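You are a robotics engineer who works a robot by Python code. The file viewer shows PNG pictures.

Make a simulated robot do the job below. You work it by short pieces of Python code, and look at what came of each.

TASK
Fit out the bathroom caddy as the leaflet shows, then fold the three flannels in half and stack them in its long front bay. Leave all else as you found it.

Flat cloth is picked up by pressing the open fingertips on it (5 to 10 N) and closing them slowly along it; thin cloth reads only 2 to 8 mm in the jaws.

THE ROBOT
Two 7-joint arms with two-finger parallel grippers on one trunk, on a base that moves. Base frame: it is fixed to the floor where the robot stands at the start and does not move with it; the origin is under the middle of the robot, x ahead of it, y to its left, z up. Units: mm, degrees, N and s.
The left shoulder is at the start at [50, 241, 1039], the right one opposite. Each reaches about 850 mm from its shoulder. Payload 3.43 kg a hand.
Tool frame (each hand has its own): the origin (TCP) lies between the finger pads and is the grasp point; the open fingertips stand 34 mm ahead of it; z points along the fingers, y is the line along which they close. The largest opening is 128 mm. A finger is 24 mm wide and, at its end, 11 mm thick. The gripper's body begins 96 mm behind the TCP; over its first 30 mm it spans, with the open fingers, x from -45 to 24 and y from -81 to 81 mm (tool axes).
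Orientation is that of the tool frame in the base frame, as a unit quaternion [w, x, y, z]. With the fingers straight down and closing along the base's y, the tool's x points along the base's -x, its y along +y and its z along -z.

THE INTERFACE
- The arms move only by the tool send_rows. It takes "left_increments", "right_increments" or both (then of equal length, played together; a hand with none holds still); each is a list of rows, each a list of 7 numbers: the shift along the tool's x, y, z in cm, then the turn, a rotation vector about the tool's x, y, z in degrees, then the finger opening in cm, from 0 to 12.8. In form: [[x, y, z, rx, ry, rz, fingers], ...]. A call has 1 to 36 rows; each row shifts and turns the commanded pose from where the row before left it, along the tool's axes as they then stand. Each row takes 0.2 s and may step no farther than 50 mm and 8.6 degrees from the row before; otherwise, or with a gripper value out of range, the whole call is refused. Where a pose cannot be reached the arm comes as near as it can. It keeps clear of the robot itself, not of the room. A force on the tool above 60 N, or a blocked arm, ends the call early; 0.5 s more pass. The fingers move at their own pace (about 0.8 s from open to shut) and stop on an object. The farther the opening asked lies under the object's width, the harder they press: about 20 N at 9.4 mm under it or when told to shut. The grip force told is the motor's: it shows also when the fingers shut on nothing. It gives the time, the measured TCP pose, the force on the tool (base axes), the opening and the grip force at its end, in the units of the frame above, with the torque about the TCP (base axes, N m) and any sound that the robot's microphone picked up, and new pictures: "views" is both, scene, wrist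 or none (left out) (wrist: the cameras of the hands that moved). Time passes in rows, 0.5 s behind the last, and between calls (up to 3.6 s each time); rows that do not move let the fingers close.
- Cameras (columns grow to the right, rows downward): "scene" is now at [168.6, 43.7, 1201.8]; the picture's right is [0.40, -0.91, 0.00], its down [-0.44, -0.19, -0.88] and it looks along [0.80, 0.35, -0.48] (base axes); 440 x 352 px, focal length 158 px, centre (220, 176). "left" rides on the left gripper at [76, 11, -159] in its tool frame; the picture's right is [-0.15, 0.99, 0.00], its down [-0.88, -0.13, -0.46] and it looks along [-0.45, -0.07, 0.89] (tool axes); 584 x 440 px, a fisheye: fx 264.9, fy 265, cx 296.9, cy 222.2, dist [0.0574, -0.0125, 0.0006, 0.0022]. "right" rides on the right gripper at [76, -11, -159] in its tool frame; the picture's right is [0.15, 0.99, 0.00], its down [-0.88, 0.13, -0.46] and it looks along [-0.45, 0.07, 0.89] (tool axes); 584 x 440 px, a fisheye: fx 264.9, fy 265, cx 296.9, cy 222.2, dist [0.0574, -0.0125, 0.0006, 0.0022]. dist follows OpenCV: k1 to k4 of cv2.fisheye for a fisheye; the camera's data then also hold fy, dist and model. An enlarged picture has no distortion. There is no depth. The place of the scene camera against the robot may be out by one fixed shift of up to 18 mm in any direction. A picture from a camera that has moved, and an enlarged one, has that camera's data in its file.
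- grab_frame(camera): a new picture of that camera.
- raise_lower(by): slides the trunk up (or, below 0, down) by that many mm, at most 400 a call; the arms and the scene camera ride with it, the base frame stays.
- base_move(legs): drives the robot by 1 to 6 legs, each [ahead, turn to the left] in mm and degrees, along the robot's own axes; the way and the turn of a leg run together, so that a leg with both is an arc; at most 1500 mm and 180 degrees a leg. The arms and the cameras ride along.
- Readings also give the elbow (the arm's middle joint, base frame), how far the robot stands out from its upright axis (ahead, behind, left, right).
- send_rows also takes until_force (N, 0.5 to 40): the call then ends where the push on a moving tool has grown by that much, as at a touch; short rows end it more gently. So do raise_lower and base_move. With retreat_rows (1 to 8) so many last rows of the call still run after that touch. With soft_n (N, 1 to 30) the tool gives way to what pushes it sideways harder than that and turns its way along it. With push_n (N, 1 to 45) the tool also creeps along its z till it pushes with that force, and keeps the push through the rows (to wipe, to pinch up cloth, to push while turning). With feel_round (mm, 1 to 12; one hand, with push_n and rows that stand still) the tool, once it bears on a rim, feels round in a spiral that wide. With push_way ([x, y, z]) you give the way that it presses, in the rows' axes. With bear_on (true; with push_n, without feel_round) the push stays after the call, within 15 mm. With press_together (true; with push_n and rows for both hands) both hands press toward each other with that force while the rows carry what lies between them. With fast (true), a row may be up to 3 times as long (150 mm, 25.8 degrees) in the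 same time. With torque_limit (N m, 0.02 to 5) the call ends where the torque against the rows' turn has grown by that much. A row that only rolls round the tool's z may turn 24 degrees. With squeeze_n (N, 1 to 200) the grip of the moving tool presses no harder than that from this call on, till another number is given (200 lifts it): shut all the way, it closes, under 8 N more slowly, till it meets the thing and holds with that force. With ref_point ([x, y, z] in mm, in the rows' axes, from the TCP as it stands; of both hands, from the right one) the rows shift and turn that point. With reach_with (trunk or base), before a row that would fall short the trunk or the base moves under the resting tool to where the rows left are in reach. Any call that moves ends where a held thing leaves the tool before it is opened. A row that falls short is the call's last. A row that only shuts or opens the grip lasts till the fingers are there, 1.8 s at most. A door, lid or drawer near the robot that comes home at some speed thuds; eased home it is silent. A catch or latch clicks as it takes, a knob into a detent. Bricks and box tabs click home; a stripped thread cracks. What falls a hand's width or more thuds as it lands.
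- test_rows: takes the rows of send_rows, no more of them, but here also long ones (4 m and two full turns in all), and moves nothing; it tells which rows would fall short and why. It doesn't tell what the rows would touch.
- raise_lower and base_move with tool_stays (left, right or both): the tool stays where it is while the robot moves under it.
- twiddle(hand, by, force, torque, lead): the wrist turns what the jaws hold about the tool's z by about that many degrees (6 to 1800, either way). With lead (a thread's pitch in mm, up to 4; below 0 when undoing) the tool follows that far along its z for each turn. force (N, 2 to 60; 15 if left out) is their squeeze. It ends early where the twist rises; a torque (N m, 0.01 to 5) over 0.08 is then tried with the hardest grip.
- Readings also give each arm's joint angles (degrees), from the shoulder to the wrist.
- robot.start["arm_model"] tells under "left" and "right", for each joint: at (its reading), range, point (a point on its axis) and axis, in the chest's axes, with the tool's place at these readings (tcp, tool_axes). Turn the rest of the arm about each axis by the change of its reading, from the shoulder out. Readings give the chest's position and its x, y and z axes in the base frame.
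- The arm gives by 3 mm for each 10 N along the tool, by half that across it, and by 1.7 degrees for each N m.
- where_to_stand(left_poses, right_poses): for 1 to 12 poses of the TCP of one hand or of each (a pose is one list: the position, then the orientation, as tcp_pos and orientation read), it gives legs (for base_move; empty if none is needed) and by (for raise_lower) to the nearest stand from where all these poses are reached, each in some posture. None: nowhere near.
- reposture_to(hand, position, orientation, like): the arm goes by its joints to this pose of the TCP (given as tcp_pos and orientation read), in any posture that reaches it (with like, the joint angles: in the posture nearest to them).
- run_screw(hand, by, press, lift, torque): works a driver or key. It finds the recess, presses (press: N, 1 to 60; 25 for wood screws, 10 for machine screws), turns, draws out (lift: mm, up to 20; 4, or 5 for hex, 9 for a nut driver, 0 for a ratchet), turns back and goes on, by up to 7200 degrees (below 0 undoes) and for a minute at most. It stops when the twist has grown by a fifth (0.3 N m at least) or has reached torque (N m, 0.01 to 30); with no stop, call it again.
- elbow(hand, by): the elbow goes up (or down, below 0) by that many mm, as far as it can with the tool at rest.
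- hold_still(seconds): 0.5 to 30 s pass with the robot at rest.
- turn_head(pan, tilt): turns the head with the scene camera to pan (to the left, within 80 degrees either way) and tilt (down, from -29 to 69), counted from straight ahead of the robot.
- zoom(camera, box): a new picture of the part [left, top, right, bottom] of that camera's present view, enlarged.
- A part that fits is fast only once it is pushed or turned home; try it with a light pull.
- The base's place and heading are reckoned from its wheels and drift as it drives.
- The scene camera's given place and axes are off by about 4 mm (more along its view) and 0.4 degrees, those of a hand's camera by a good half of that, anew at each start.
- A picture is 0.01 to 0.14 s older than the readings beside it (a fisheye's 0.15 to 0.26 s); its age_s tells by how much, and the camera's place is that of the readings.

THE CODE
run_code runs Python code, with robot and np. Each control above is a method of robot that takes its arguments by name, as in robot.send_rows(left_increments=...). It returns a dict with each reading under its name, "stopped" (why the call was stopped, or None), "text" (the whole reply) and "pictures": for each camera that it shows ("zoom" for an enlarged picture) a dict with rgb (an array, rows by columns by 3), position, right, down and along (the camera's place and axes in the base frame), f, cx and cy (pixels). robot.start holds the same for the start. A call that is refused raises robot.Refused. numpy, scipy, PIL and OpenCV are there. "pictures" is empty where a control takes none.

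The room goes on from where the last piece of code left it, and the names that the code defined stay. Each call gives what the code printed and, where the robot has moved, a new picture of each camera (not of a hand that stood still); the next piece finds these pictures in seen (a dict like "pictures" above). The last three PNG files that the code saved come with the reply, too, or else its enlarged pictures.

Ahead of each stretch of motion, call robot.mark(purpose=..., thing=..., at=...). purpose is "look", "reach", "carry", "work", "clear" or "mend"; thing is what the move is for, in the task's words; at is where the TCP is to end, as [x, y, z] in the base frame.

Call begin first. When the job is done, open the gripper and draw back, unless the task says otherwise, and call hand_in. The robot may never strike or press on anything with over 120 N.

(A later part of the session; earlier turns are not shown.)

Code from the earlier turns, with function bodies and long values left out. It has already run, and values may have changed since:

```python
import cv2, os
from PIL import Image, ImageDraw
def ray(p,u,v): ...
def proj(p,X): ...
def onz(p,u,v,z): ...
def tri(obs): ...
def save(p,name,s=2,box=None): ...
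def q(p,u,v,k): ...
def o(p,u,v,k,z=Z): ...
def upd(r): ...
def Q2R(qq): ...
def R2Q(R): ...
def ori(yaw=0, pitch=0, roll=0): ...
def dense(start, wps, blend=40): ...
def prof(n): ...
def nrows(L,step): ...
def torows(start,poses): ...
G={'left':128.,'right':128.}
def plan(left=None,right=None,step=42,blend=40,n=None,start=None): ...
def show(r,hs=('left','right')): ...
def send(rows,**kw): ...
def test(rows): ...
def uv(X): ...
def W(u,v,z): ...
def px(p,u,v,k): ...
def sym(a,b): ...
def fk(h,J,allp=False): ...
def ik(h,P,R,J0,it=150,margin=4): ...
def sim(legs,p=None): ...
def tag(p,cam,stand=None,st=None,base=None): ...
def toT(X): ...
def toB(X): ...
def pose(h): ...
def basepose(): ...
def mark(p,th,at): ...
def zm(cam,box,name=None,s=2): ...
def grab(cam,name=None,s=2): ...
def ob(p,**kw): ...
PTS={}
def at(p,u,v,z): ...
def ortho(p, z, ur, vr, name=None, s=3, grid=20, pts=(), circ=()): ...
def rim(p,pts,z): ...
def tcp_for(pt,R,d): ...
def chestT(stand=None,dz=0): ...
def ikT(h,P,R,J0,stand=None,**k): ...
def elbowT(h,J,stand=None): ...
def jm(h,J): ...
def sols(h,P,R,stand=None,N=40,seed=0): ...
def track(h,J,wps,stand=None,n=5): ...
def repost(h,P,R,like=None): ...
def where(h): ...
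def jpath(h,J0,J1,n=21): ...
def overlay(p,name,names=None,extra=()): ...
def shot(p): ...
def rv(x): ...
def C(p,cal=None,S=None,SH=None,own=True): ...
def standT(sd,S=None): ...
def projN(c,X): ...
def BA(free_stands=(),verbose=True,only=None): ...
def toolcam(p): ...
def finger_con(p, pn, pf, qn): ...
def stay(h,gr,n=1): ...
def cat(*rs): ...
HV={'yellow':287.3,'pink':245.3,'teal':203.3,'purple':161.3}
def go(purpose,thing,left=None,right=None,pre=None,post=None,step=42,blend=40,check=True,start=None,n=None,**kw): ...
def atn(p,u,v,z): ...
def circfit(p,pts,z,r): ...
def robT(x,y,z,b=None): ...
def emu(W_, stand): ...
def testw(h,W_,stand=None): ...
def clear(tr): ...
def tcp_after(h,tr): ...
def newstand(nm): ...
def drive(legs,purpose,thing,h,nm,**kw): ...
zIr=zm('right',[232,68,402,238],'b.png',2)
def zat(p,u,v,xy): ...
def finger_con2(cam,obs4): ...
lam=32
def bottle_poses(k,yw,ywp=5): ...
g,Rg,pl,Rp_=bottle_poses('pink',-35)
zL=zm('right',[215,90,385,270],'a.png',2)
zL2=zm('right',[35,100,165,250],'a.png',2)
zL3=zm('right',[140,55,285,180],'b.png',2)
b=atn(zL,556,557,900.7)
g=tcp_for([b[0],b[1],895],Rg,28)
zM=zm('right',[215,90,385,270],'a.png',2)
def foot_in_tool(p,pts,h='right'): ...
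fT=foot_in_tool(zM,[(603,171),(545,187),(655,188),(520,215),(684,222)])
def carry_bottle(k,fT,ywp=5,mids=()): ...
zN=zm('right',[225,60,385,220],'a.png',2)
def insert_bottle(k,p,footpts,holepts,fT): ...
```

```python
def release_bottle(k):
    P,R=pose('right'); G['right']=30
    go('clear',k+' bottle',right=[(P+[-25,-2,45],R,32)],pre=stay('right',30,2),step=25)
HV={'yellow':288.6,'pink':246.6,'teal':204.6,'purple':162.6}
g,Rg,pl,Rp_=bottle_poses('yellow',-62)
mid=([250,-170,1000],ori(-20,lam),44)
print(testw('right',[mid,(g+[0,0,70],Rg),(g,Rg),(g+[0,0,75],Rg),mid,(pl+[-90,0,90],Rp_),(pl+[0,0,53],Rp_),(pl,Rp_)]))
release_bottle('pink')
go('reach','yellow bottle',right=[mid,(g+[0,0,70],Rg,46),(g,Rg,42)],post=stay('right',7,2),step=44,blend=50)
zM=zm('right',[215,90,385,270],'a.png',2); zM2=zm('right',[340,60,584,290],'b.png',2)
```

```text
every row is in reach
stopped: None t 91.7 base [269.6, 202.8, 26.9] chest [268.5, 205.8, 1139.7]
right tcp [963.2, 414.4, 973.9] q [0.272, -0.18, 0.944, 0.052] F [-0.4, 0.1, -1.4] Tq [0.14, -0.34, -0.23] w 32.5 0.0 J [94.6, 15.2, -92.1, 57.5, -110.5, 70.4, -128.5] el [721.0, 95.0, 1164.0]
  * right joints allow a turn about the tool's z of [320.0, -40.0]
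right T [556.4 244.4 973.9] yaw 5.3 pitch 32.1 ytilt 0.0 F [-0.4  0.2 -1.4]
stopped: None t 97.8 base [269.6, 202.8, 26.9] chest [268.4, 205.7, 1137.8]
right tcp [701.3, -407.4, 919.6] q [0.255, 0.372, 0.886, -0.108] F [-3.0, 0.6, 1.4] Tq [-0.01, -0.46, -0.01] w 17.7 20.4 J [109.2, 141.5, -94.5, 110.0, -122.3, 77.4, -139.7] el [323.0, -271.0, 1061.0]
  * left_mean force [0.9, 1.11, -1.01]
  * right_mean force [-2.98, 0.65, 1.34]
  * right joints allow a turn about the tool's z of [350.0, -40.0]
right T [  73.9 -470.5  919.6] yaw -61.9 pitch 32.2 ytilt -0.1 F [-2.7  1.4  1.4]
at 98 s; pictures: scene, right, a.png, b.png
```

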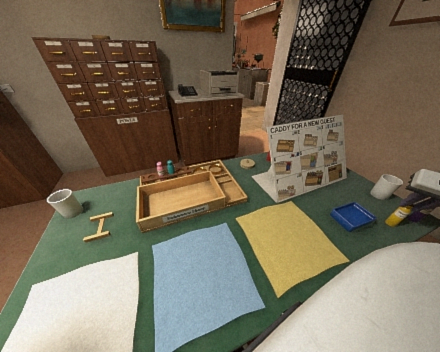

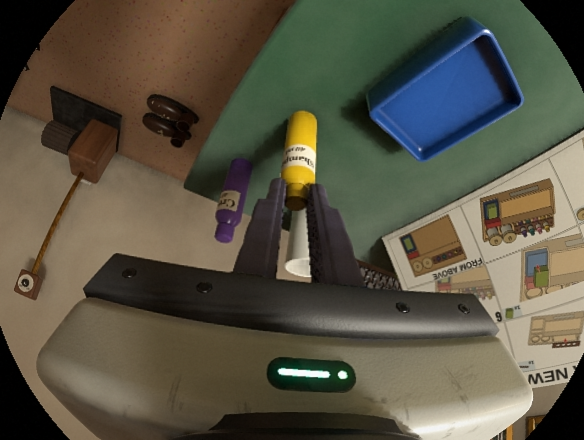

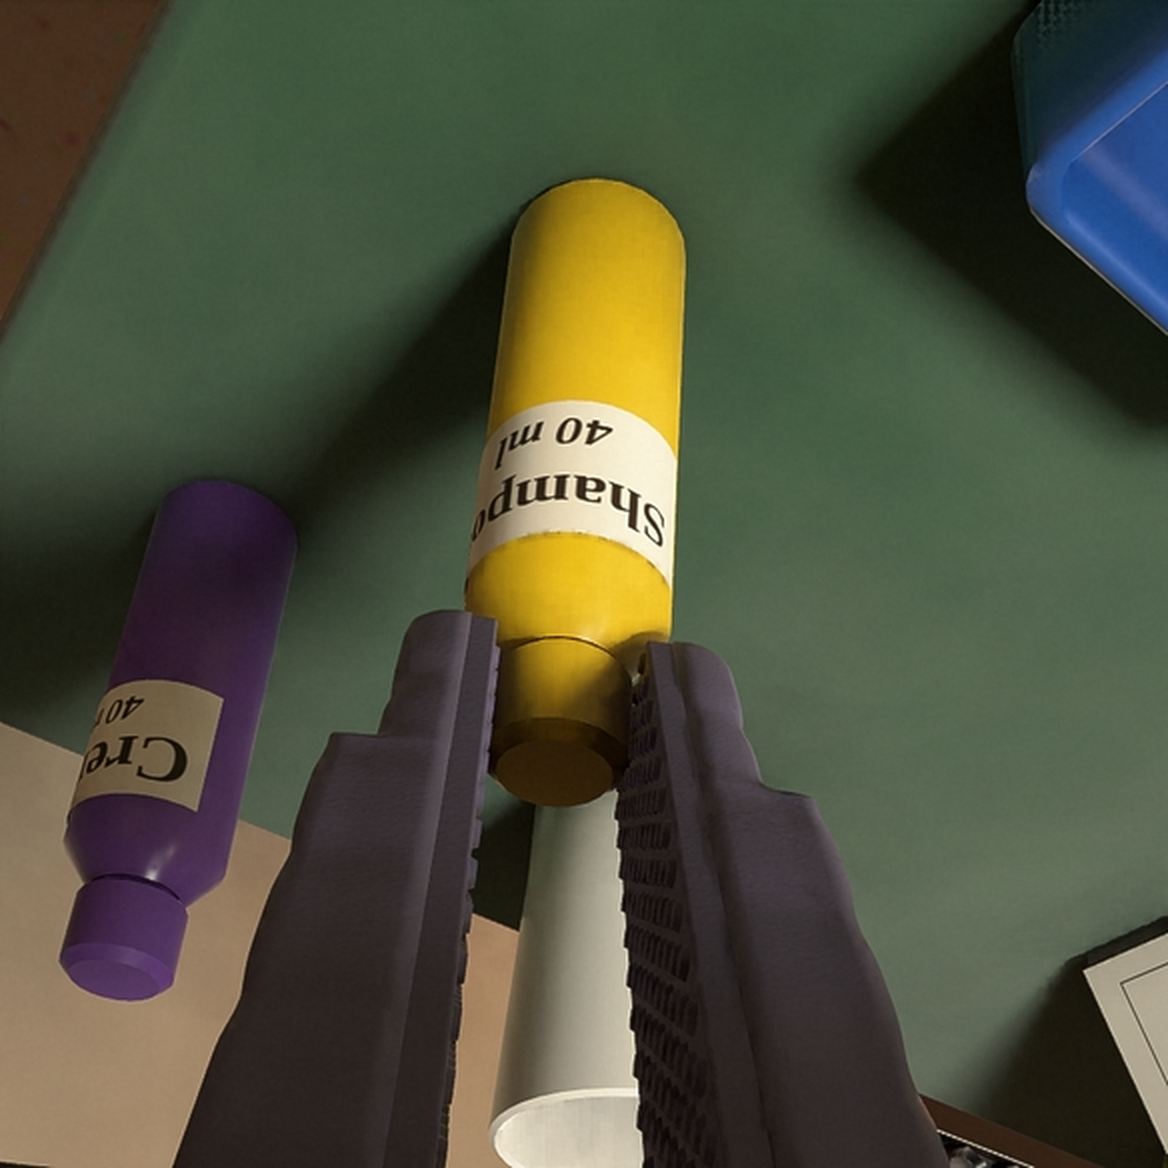

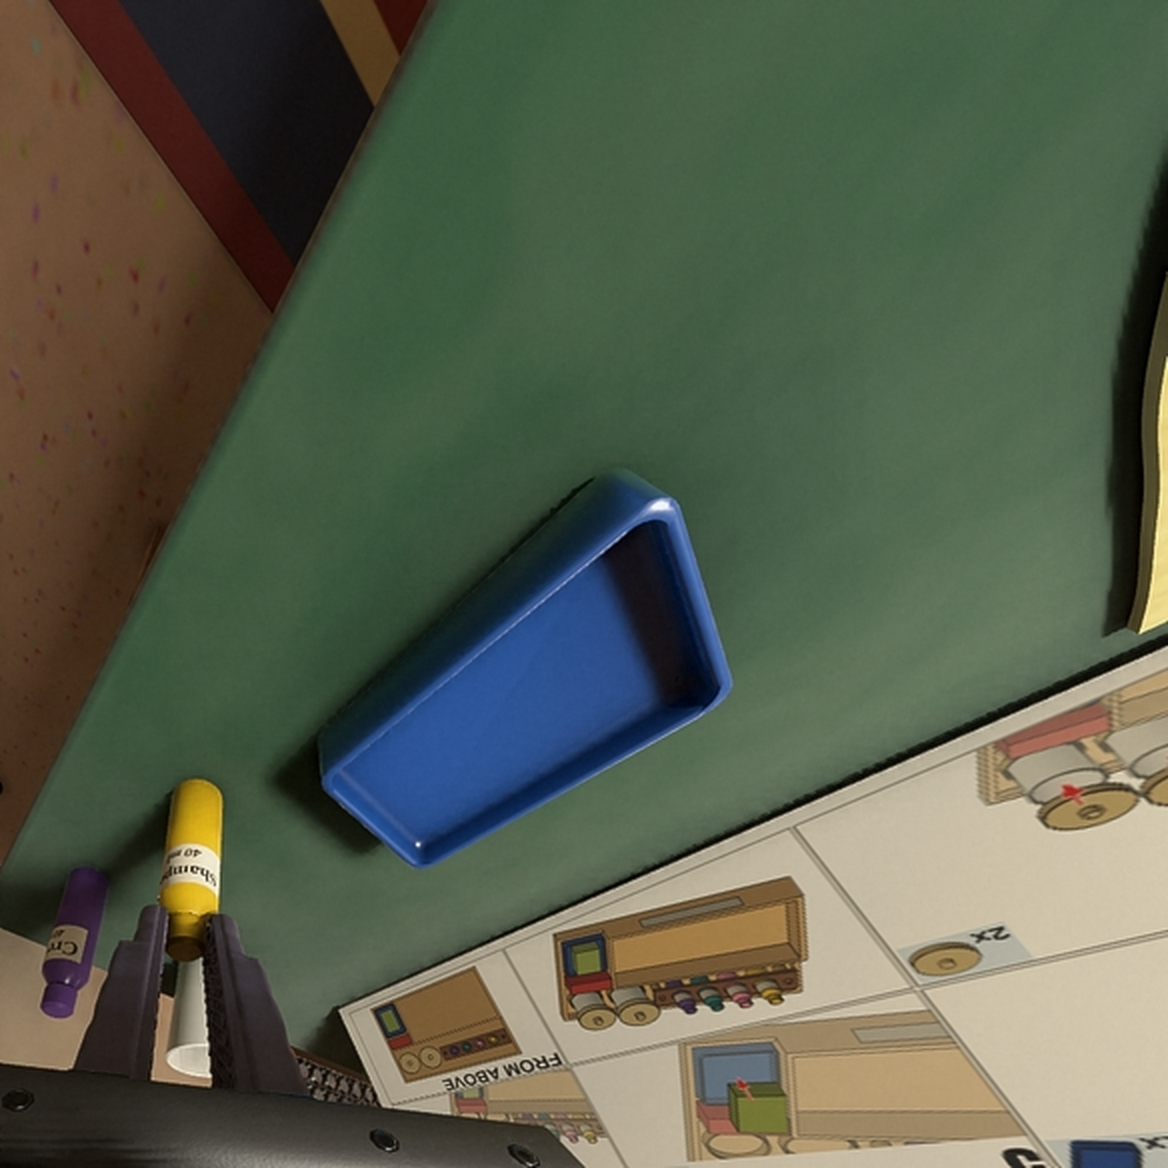

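```python
zYd=zM2; zSh=zm('right',[30,70,220,200],'c.png',2)
pb=circfit(zM,[(215,481),(180,488),(255,491),(160,508),(290,525)],801,13.3); print('purple',pb,atn(zM,118,978,900.7)); PTS_purple=pb[0]
fT=foot_in_tool(zM,[(598,178),(542,194),(650,195),(515,225),(681,232)]); print(fT)
pl=carry_bottle('yellow',fT,ywp=12,mids=[(mid[0],mid[1],7)])
zN=zm('right',[225,60,385,220],'a.png',2)
```

```text
purple (array([  60.8, -581.1]), np.float64(0.22780423020866714)) [  61.4 -581.4  900.7]
foot [  80.3 -483.4] 0.43
[ 51.6  -0.3 109.2]
stopped: None t 103.6 base [269.6, 202.8, 26.9] chest [268.5, 205.8, 1137.2]
right tcp [975.2, 461.3, 985.2] q [0.267, -0.235, 0.932, 0.067] F [-1.6, 0.9, -1.1] Tq [0.08, -0.3, -0.14] w 17.7 19.9 J [94.8, 3.7, -89.8, 36.7, -105.1, 67.1, -145.5] el [698.0, 153.0, 1163.0]
  * right joints allow a turn about the tool's z of [320.0, -20.0]
right T [581.1 286.1 985.2] yaw 12.0 pitch 32.0 ytilt -0.0 F [-1.3  1.3 -1.1]
at 104 s; pictures: scene, right, c.png, a.png
```

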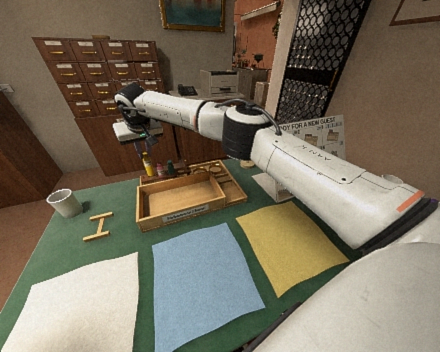

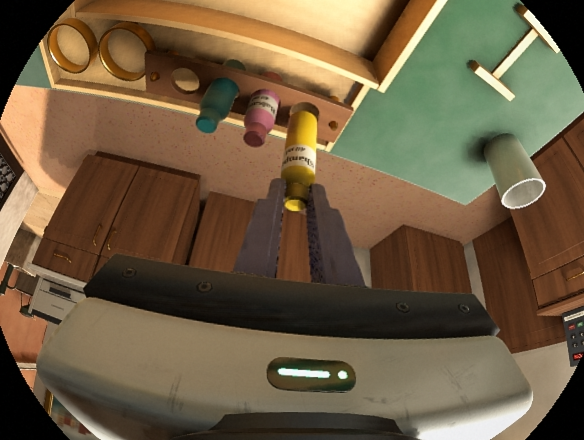

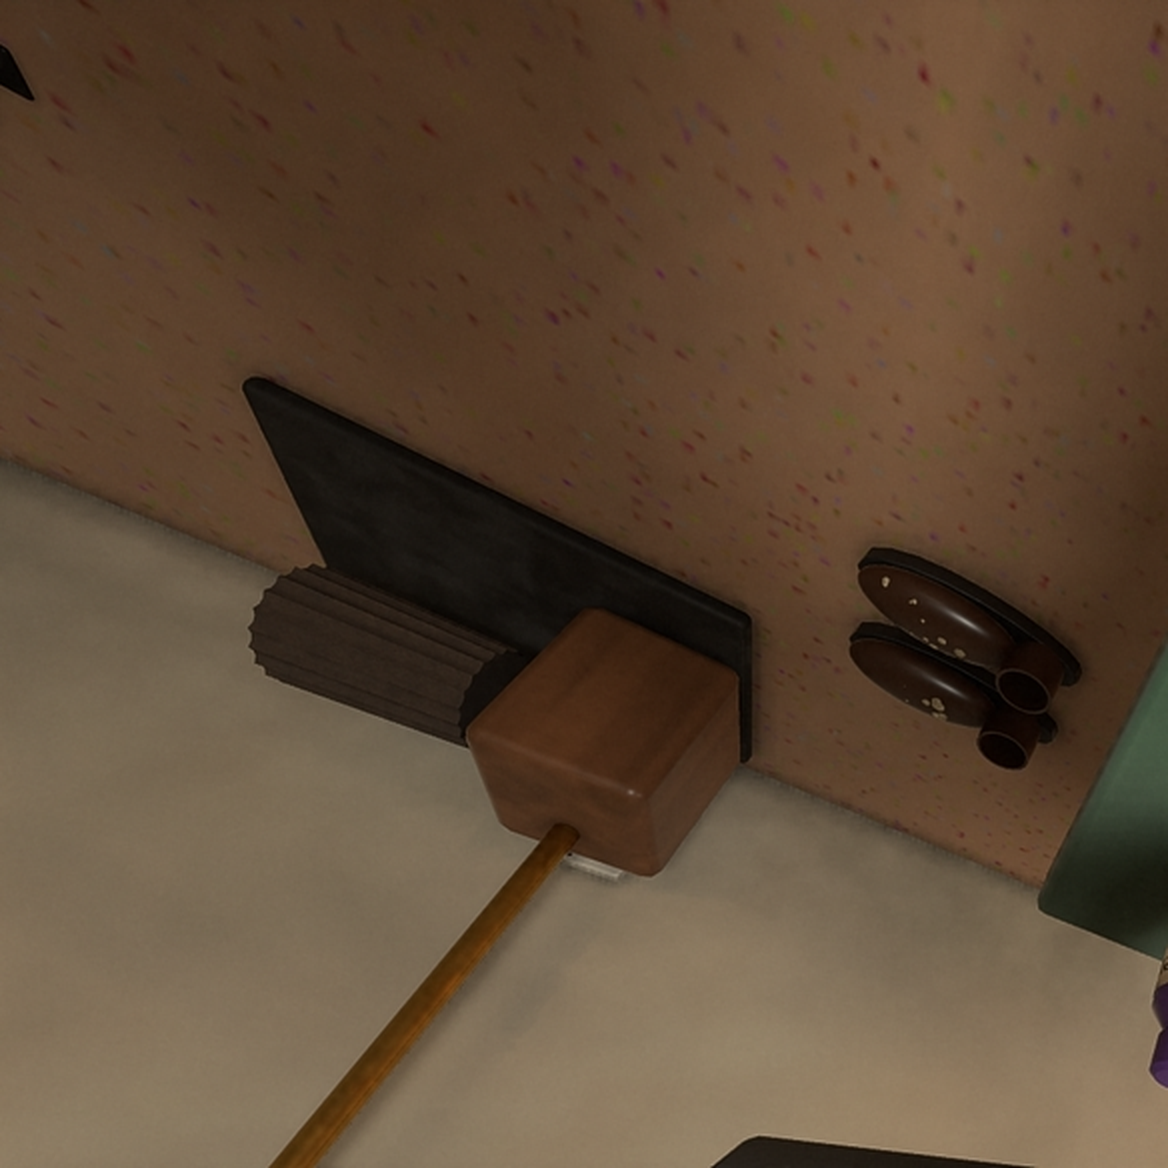

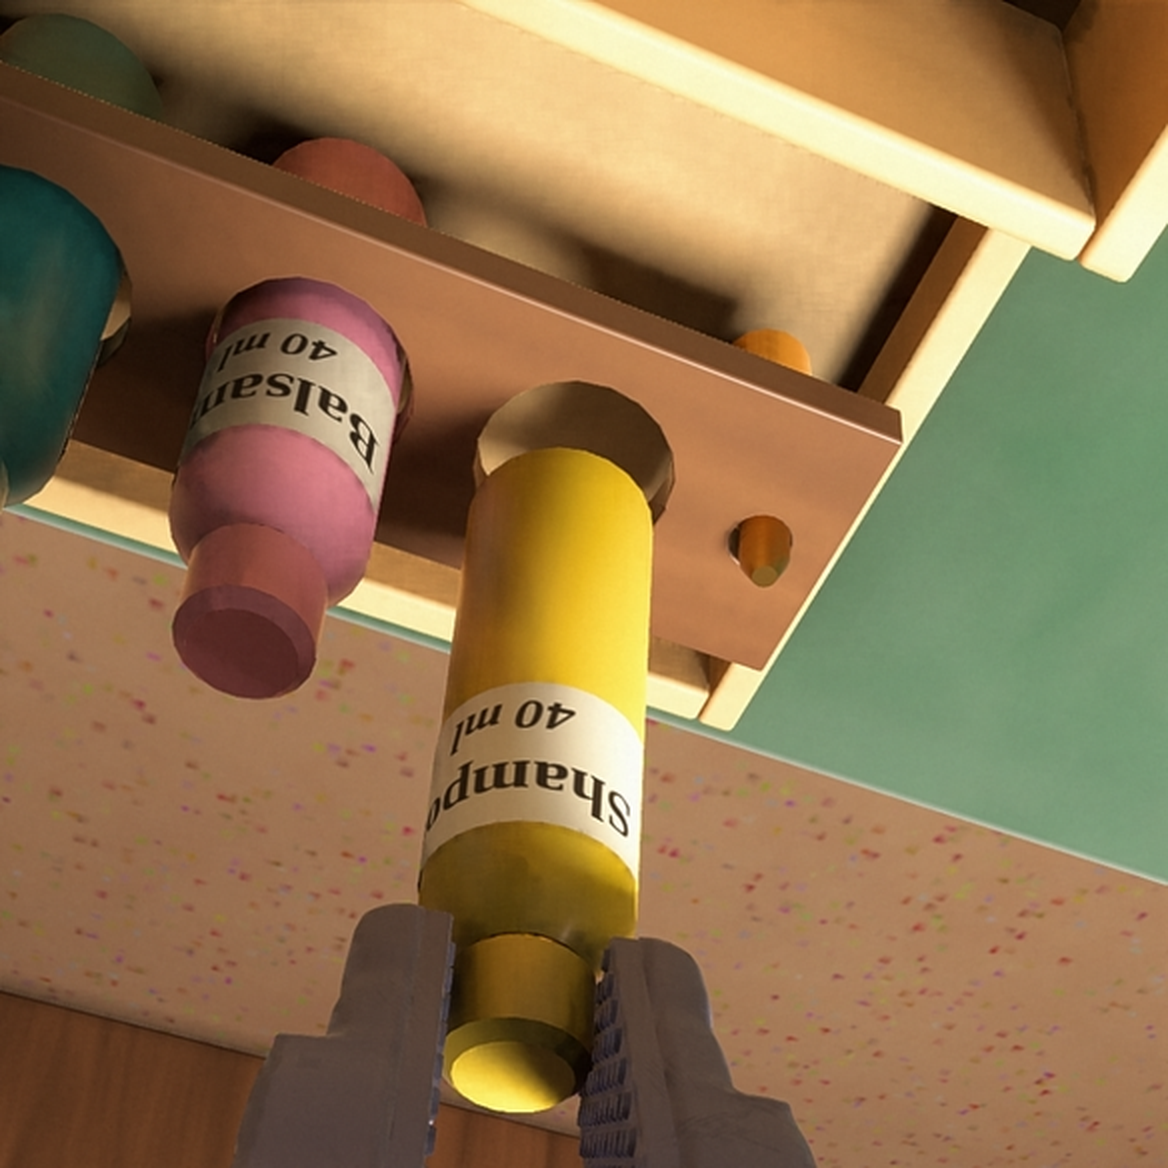

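```python
print('shoes',[at(zSh,u,v,0) for u,v in[(875,548),(1080,668),(980,585),(1056,730)]],'polisher',at(zSh,750,617,0),at(zSh,247,380,0),'wall',at(zSh,1040,885,0))
r=insert_bottle('yellow',zN,[(568,447),(512,460),(625,470),(478,490),(648,502)],[(575,380),(510,398),(477,445),(645,409),(674,470)],fT)
print(pose('right')[0]+pose('right')[1].apply(fT))
```

```text
shoes [array([ -290.8, -1277.4,     0. ]), array([  -26.1, -1289. ,     0. ]), array([ -169.9, -1245.2,     0. ]), array([  -24.4, -1426.6,     0. ])] polisher [ -426.  -1502.6    -0. ] [ -910.7 -1515.      0. ] wall [   51.4 -1838.5     0. ]
[594.9 288.7 865.3] (array([596. , 288.5]), np.float64(0.39708661654753996)) (array([595.1, 289.2]), np.float64(0.22661003459177032)) [-0.9  0.8]
stopped: None t 106.5 base [269.6, 202.8, 26.9] chest [268.2, 205.6, 1137.2]
right tcp [974.3, 461.7, 931.3] q [0.267, -0.236, 0.932, 0.068] F [-0.6, 0.0, 3.0] Tq [-0.04, -0.06, -0.18] w 17.7 20.3 J [90.0, 4.4, -91.8, 38.3, -107.3, 62.3, -142.7] el [701.0, 150.0, 1137.0]
  * right joints allow a turn about the tool's z of [320.0, -30.0]
right T [580.4 286.7 931.3] yaw 12.1 pitch 32.0 ytilt 0.0 F [-0.6  0.2  3. ]
[594.1 289.5 811.4]
at 107 s; pictures: scene, right
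```

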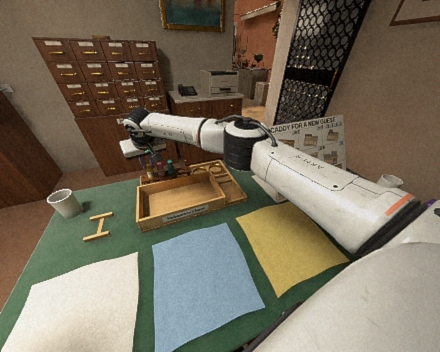

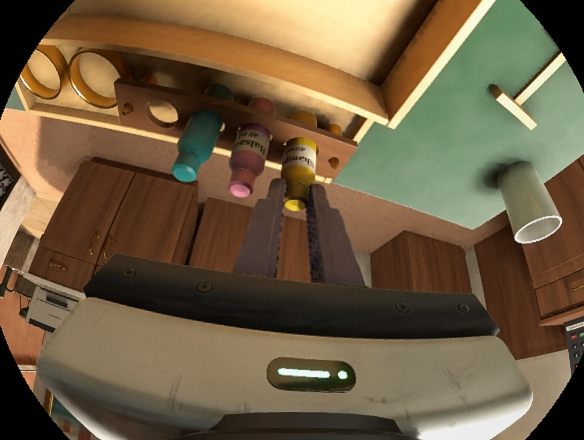

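```python
PTS['purple']=np.array([61.1,-581.2,900.7])
g,Rg,pl,Rp_=bottle_poses('purple',-66)
print(testw('right',[mid,(g+[0,0,70],Rg),(g,Rg),(g+[0,0,75],Rg),mid,(pl+[-90,0,90],Rp_),(pl+[0,0,53],Rp_),(pl,Rp_)]))
release_bottle('yellow')
go('reach','purple bottle',right=[mid,(g+[0,0,70],Rg,46),(g,Rg,42)],post=stay('right',7,2),step=44,blend=50)
zM=zm('right',[215,90,385,270],'a.png',2); zM2=zm('right',[340,130,470,260],'b.png',2); zM3=zm('right',[400,10,560,150],'c.png',2)
```

```text
every row is in reach
stopped: None t 108.2 base [269.6, 202.8, 26.9] chest [268.4, 205.8, 1137.1]
right tcp [950.4, 453.0, 974.8] q [0.268, -0.235, 0.932, 0.068] F [0.2, -0.3, -2.0] Tq [0.24, -0.18, -0.11] w 29.8 0.1 J [94.7, 10.0, -91.7, 51.7, -107.5, 68.0, -135.9] el [712.0, 122.0, 1162.0]
  * right joints allow a turn about the tool's z of [320.0, -30.0]
right T [555.  285.1 974.8] yaw 12.0 pitch 32.1 ytilt 0.0 F [ 0.1 -0.3 -2. ]
stopped: None t 114.6 base [269.6, 202.8, 26.9] chest [268.4, 205.7, 1138.5]
right tcp [711.4, -506.4, 918.1] q [0.248, 0.403, 0.873, -0.117] F [-0.5, 0.2, 0.5] Tq [-0.04, -0.07, -0.2] w 17.7 20.0 J [109.4, 133.4, -93.1, 85.9, -119.5, 72.1, -150.8] el [363.0, -284.0, 1072.0]
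  * left_mean force [1.6, 0.63, -0.92]
  * right_mean force [-0.52, 0.28, 0.54]
  * right joints allow a turn about the tool's z of [350.0, -20.0]
right T [  55.7 -568.3  918.1] yaw -66.0 pitch 31.8 ytilt -0.3 F [-0.4  0.3  0.5]
at 115 s; pictures: scene, right, a.png, b.png, c.png
```

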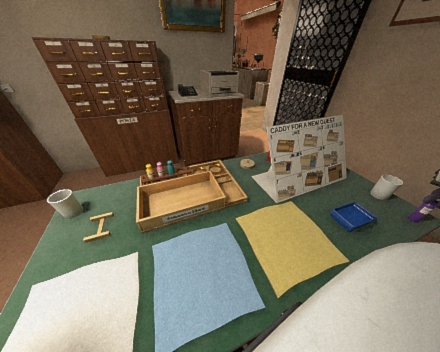

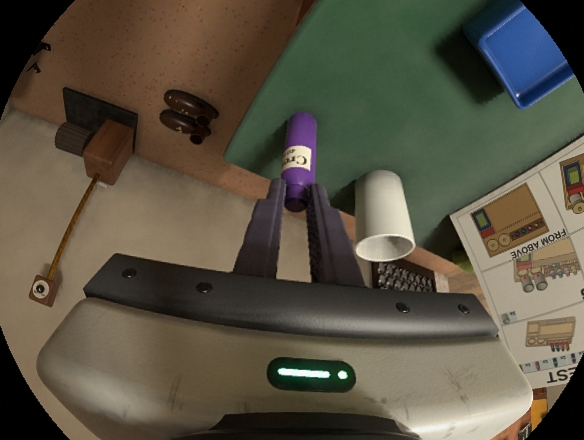

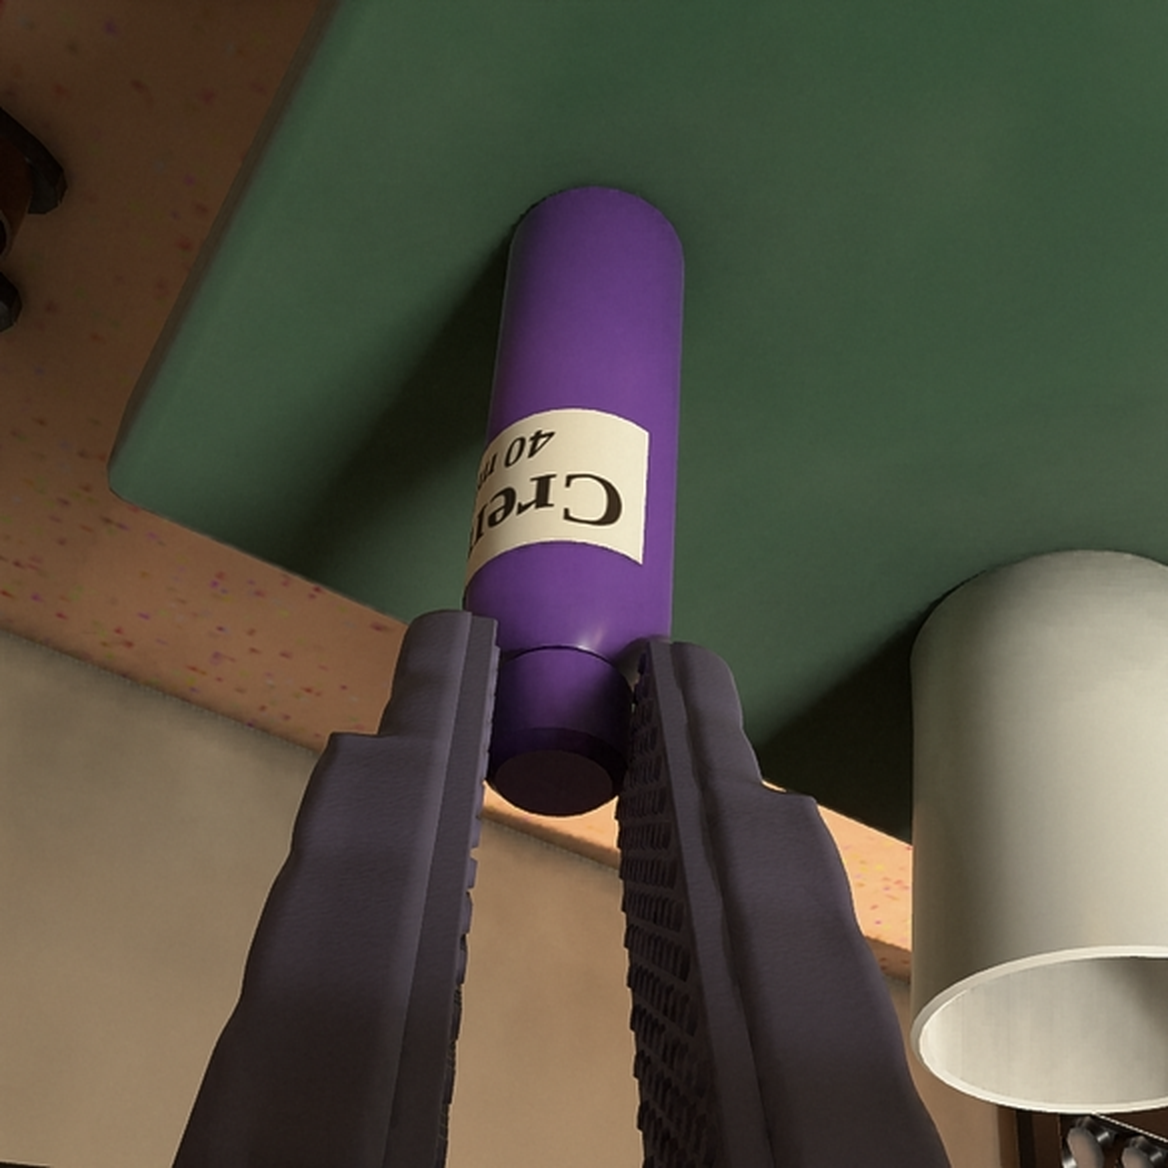

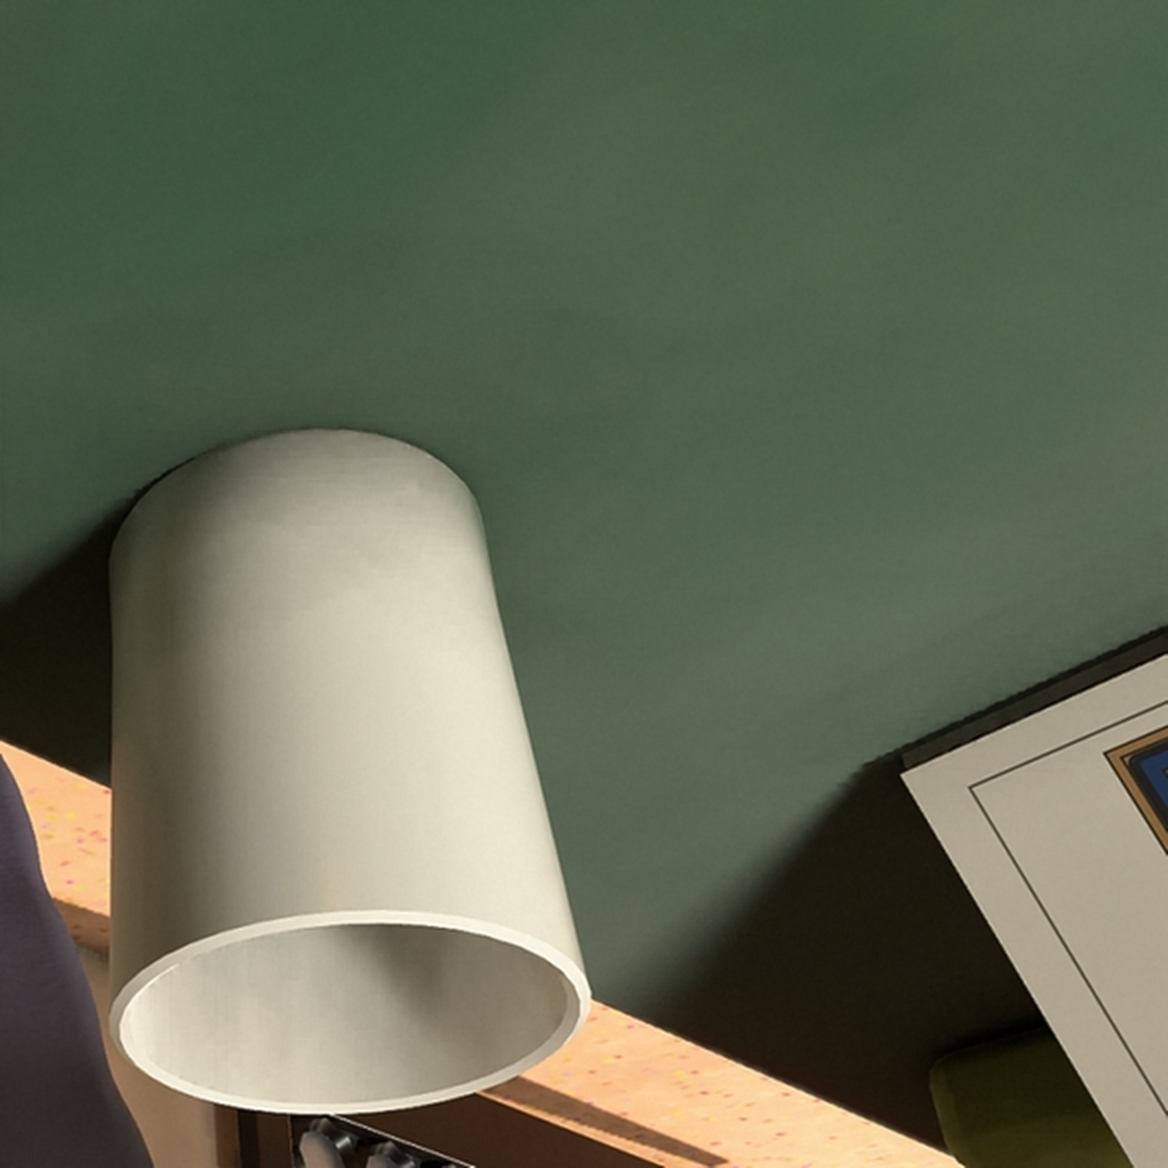

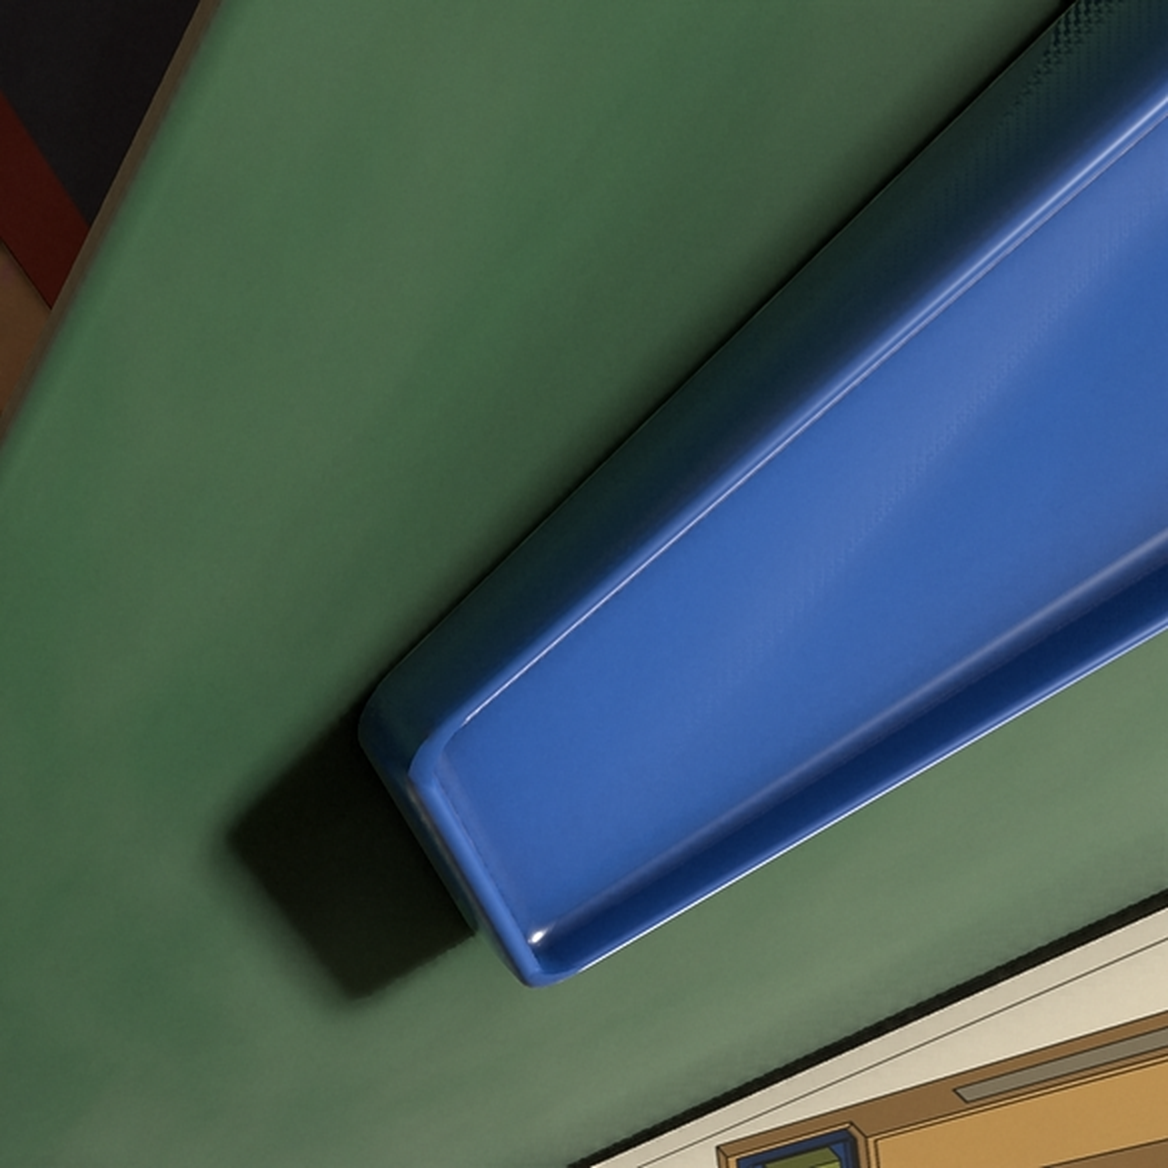

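```python
zTR=zM2
for z in(884,887,890): print(z,rim(zTR,[(380,909),(109,1025),(320,1115),(591,992),(200,941),(520,932),(500,1083)],z),rim(zL2,[(762,922),(830,905),(1001,988),(950,1006),(850,987)],z))
print('foot',rim(zTR,[(325,429),(200,457),(430,453),(120,525),(478,503)],802))
fT=foot_in_tool(zM,[(595,186),(540,201),(648,202),(514,230),(679,238)]); print(fT)
pl=carry_bottle('purple',fT,ywp=5,mids=[(mid[0],mid[1],7)])
zN=zm('right',[225,60,385,220],'a.png',2); zN3=zm('right',[60,0,260,170],'b.png',2)
```

```text
884 [ 194.4 -612.    34.     0.3] [ 192.5 -617.5   34.9    1.4]
887 [ 189.6 -607.9   33.2    0.3] [ 189.7 -609.6   34.3    1.4]
890 [ 184.8 -603.9   32.4    0.3] [ 186.9 -601.6   33.6    1.4]
foot [ 187.5 -606.    29.5    0.1]
foot [  60.6 -581.5] 0.43
[ 50.5  -0.4 108. ]
stopped: None t 120.5 base [269.6, 202.8, 26.9] chest [268.4, 205.7, 1139.2]
right tcp [1008.4, 342.1, 983.9] q [0.273, -0.178, 0.944, 0.052] F [-0.7, 1.2, -0.7] Tq [0.03, -0.03, -0.25] w 17.7 19.8 J [95.0, 24.9, -90.8, 59.5, -108.4, 69.1, -136.5] el [730.0, 43.0, 1164.0]
  * right joints allow a turn about the tool's z of [320.0, -30.0]
right T [579.4 162.3 983.9] yaw 5.0 pitch 32.3 ytilt 0.1 F [-0.3  1.3 -0.7]
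at 120 s; pictures: scene, right, a.png, b.png
```

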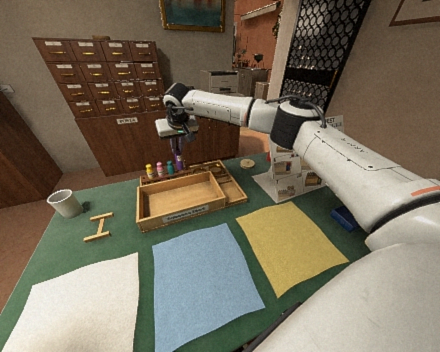

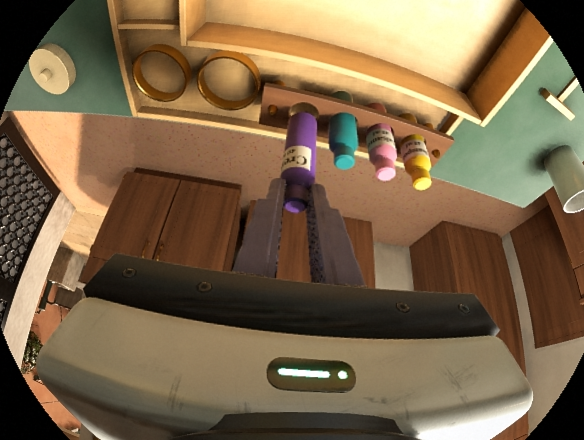

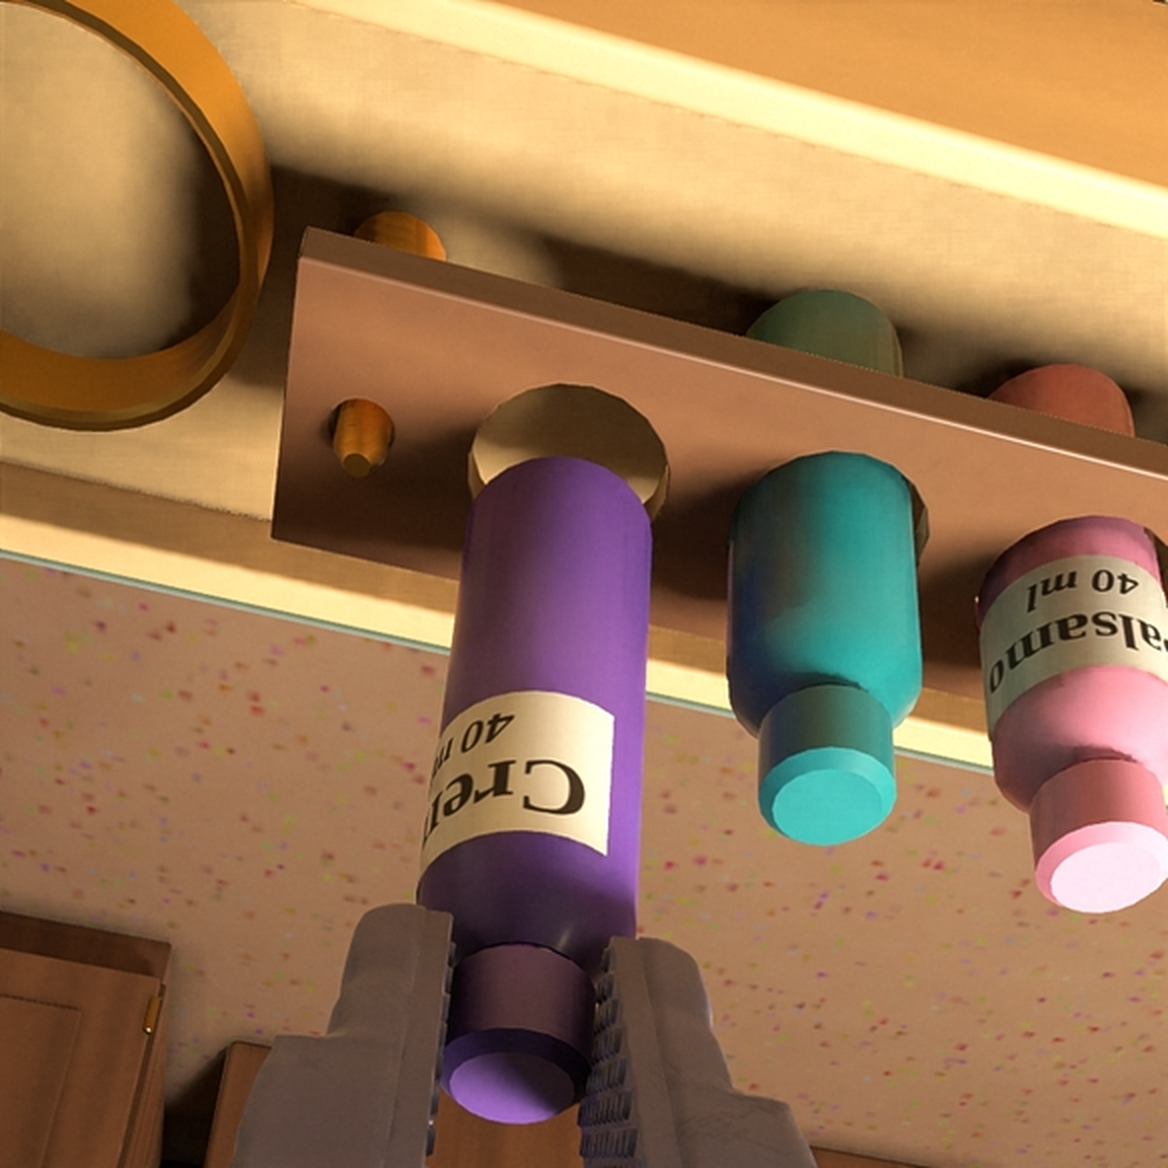

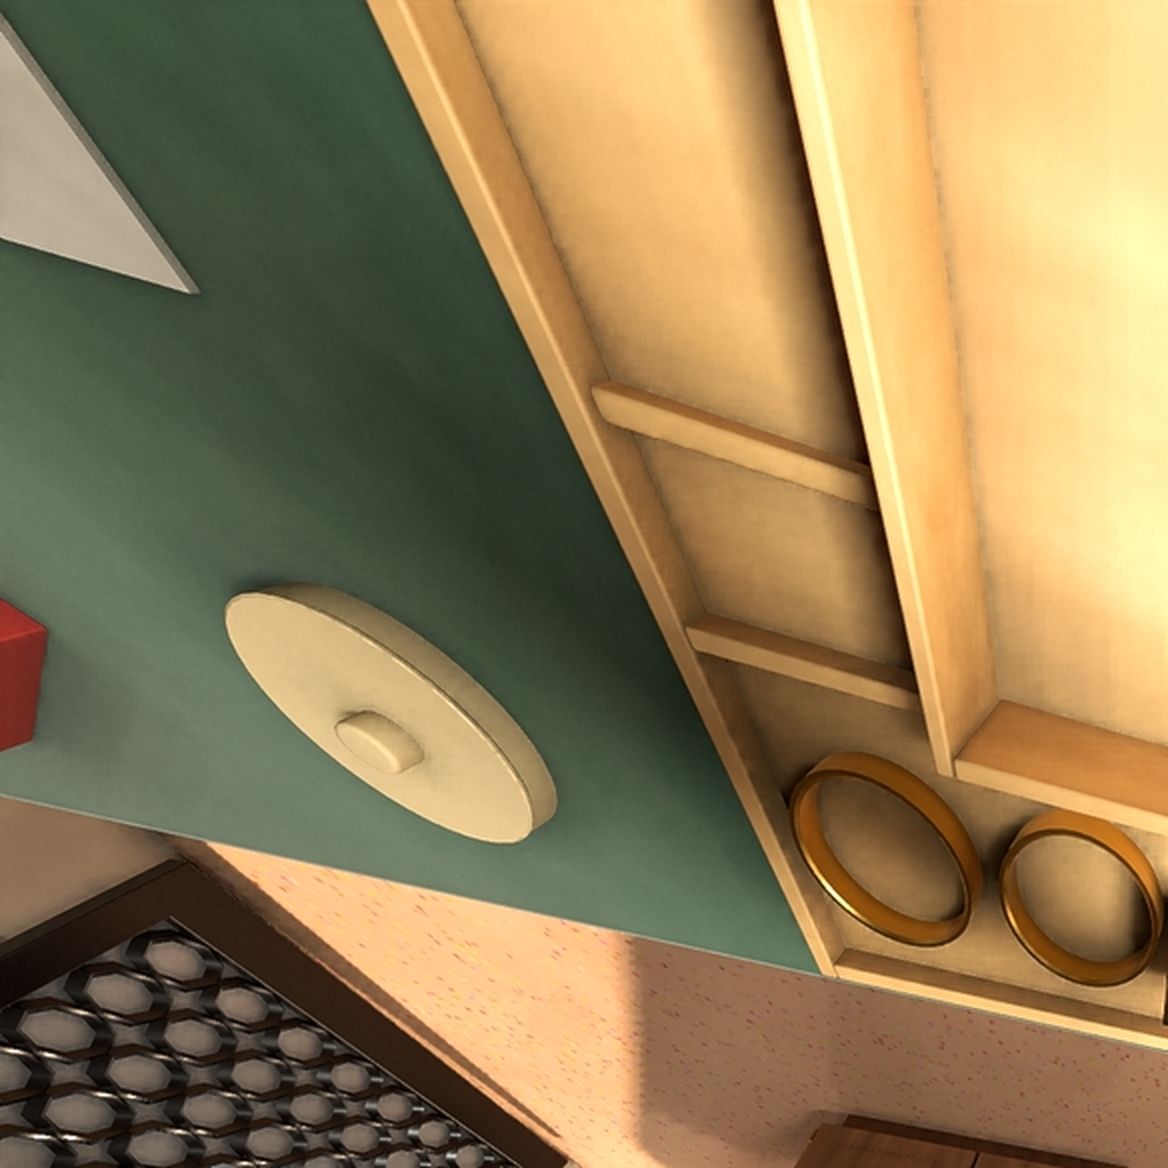

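```python
r=insert_bottle('purple',zN,[(565,457),(512,468),(620,476),(476,497),(647,512)],[(567,383),(503,402),(470,452),(638,410),(669,470)],fT)
print(pose('right')[0]+pose('right')[1].apply(fT))
ortho(zIr,825.5,(345,670),(-70,130),'a.png',s=4,grid=10)
a=ortho(zL3,830,(90,215),(-425,-285),'b.png',s=5,grid=10); b=ortho(zYd,830,(90,215),(-425,-285),'c.png',s=5,grid=10)
im=Image.new('RGB',(a.width*2,a.height)); im.paste(a,(0,0)); im.paste(b,(a.width,0)); im.save('b.png'); os.remove('c.png')
```

```text
[594.4 163.4 865.6] (array([595.6, 162.9]), np.float64(0.5010032362675627)) (array([594.3, 163.1]), np.float64(0.21865526177419525)) [-1.3  0.2]
stopped: None t 123.6 base [269.6, 202.8, 26.9] chest [268.3, 205.8, 1139.2]
right tcp [1006.3, 342.1, 929.5] q [0.275, -0.178, 0.943, 0.053] F [0.0, 0.7, 0.4] Tq [0.19, -0.18, -0.09] w 17.7 20.0 J [90.2, 25.7, -92.6, 61.1, -111.5, 64.0, -133.3] el [731.0, 39.0, 1139.0]
  * right joints allow a turn about the tool's z of [330.0, -40.0]
right T [577.4 162.9 929.5] yaw 5.1 pitch 32.5 ytilt 0.1 F [0.2 0.7 0.4]
[592.9 164.2 811.3]
at 124 s; pictures: scene, right, a.png, b.png
```

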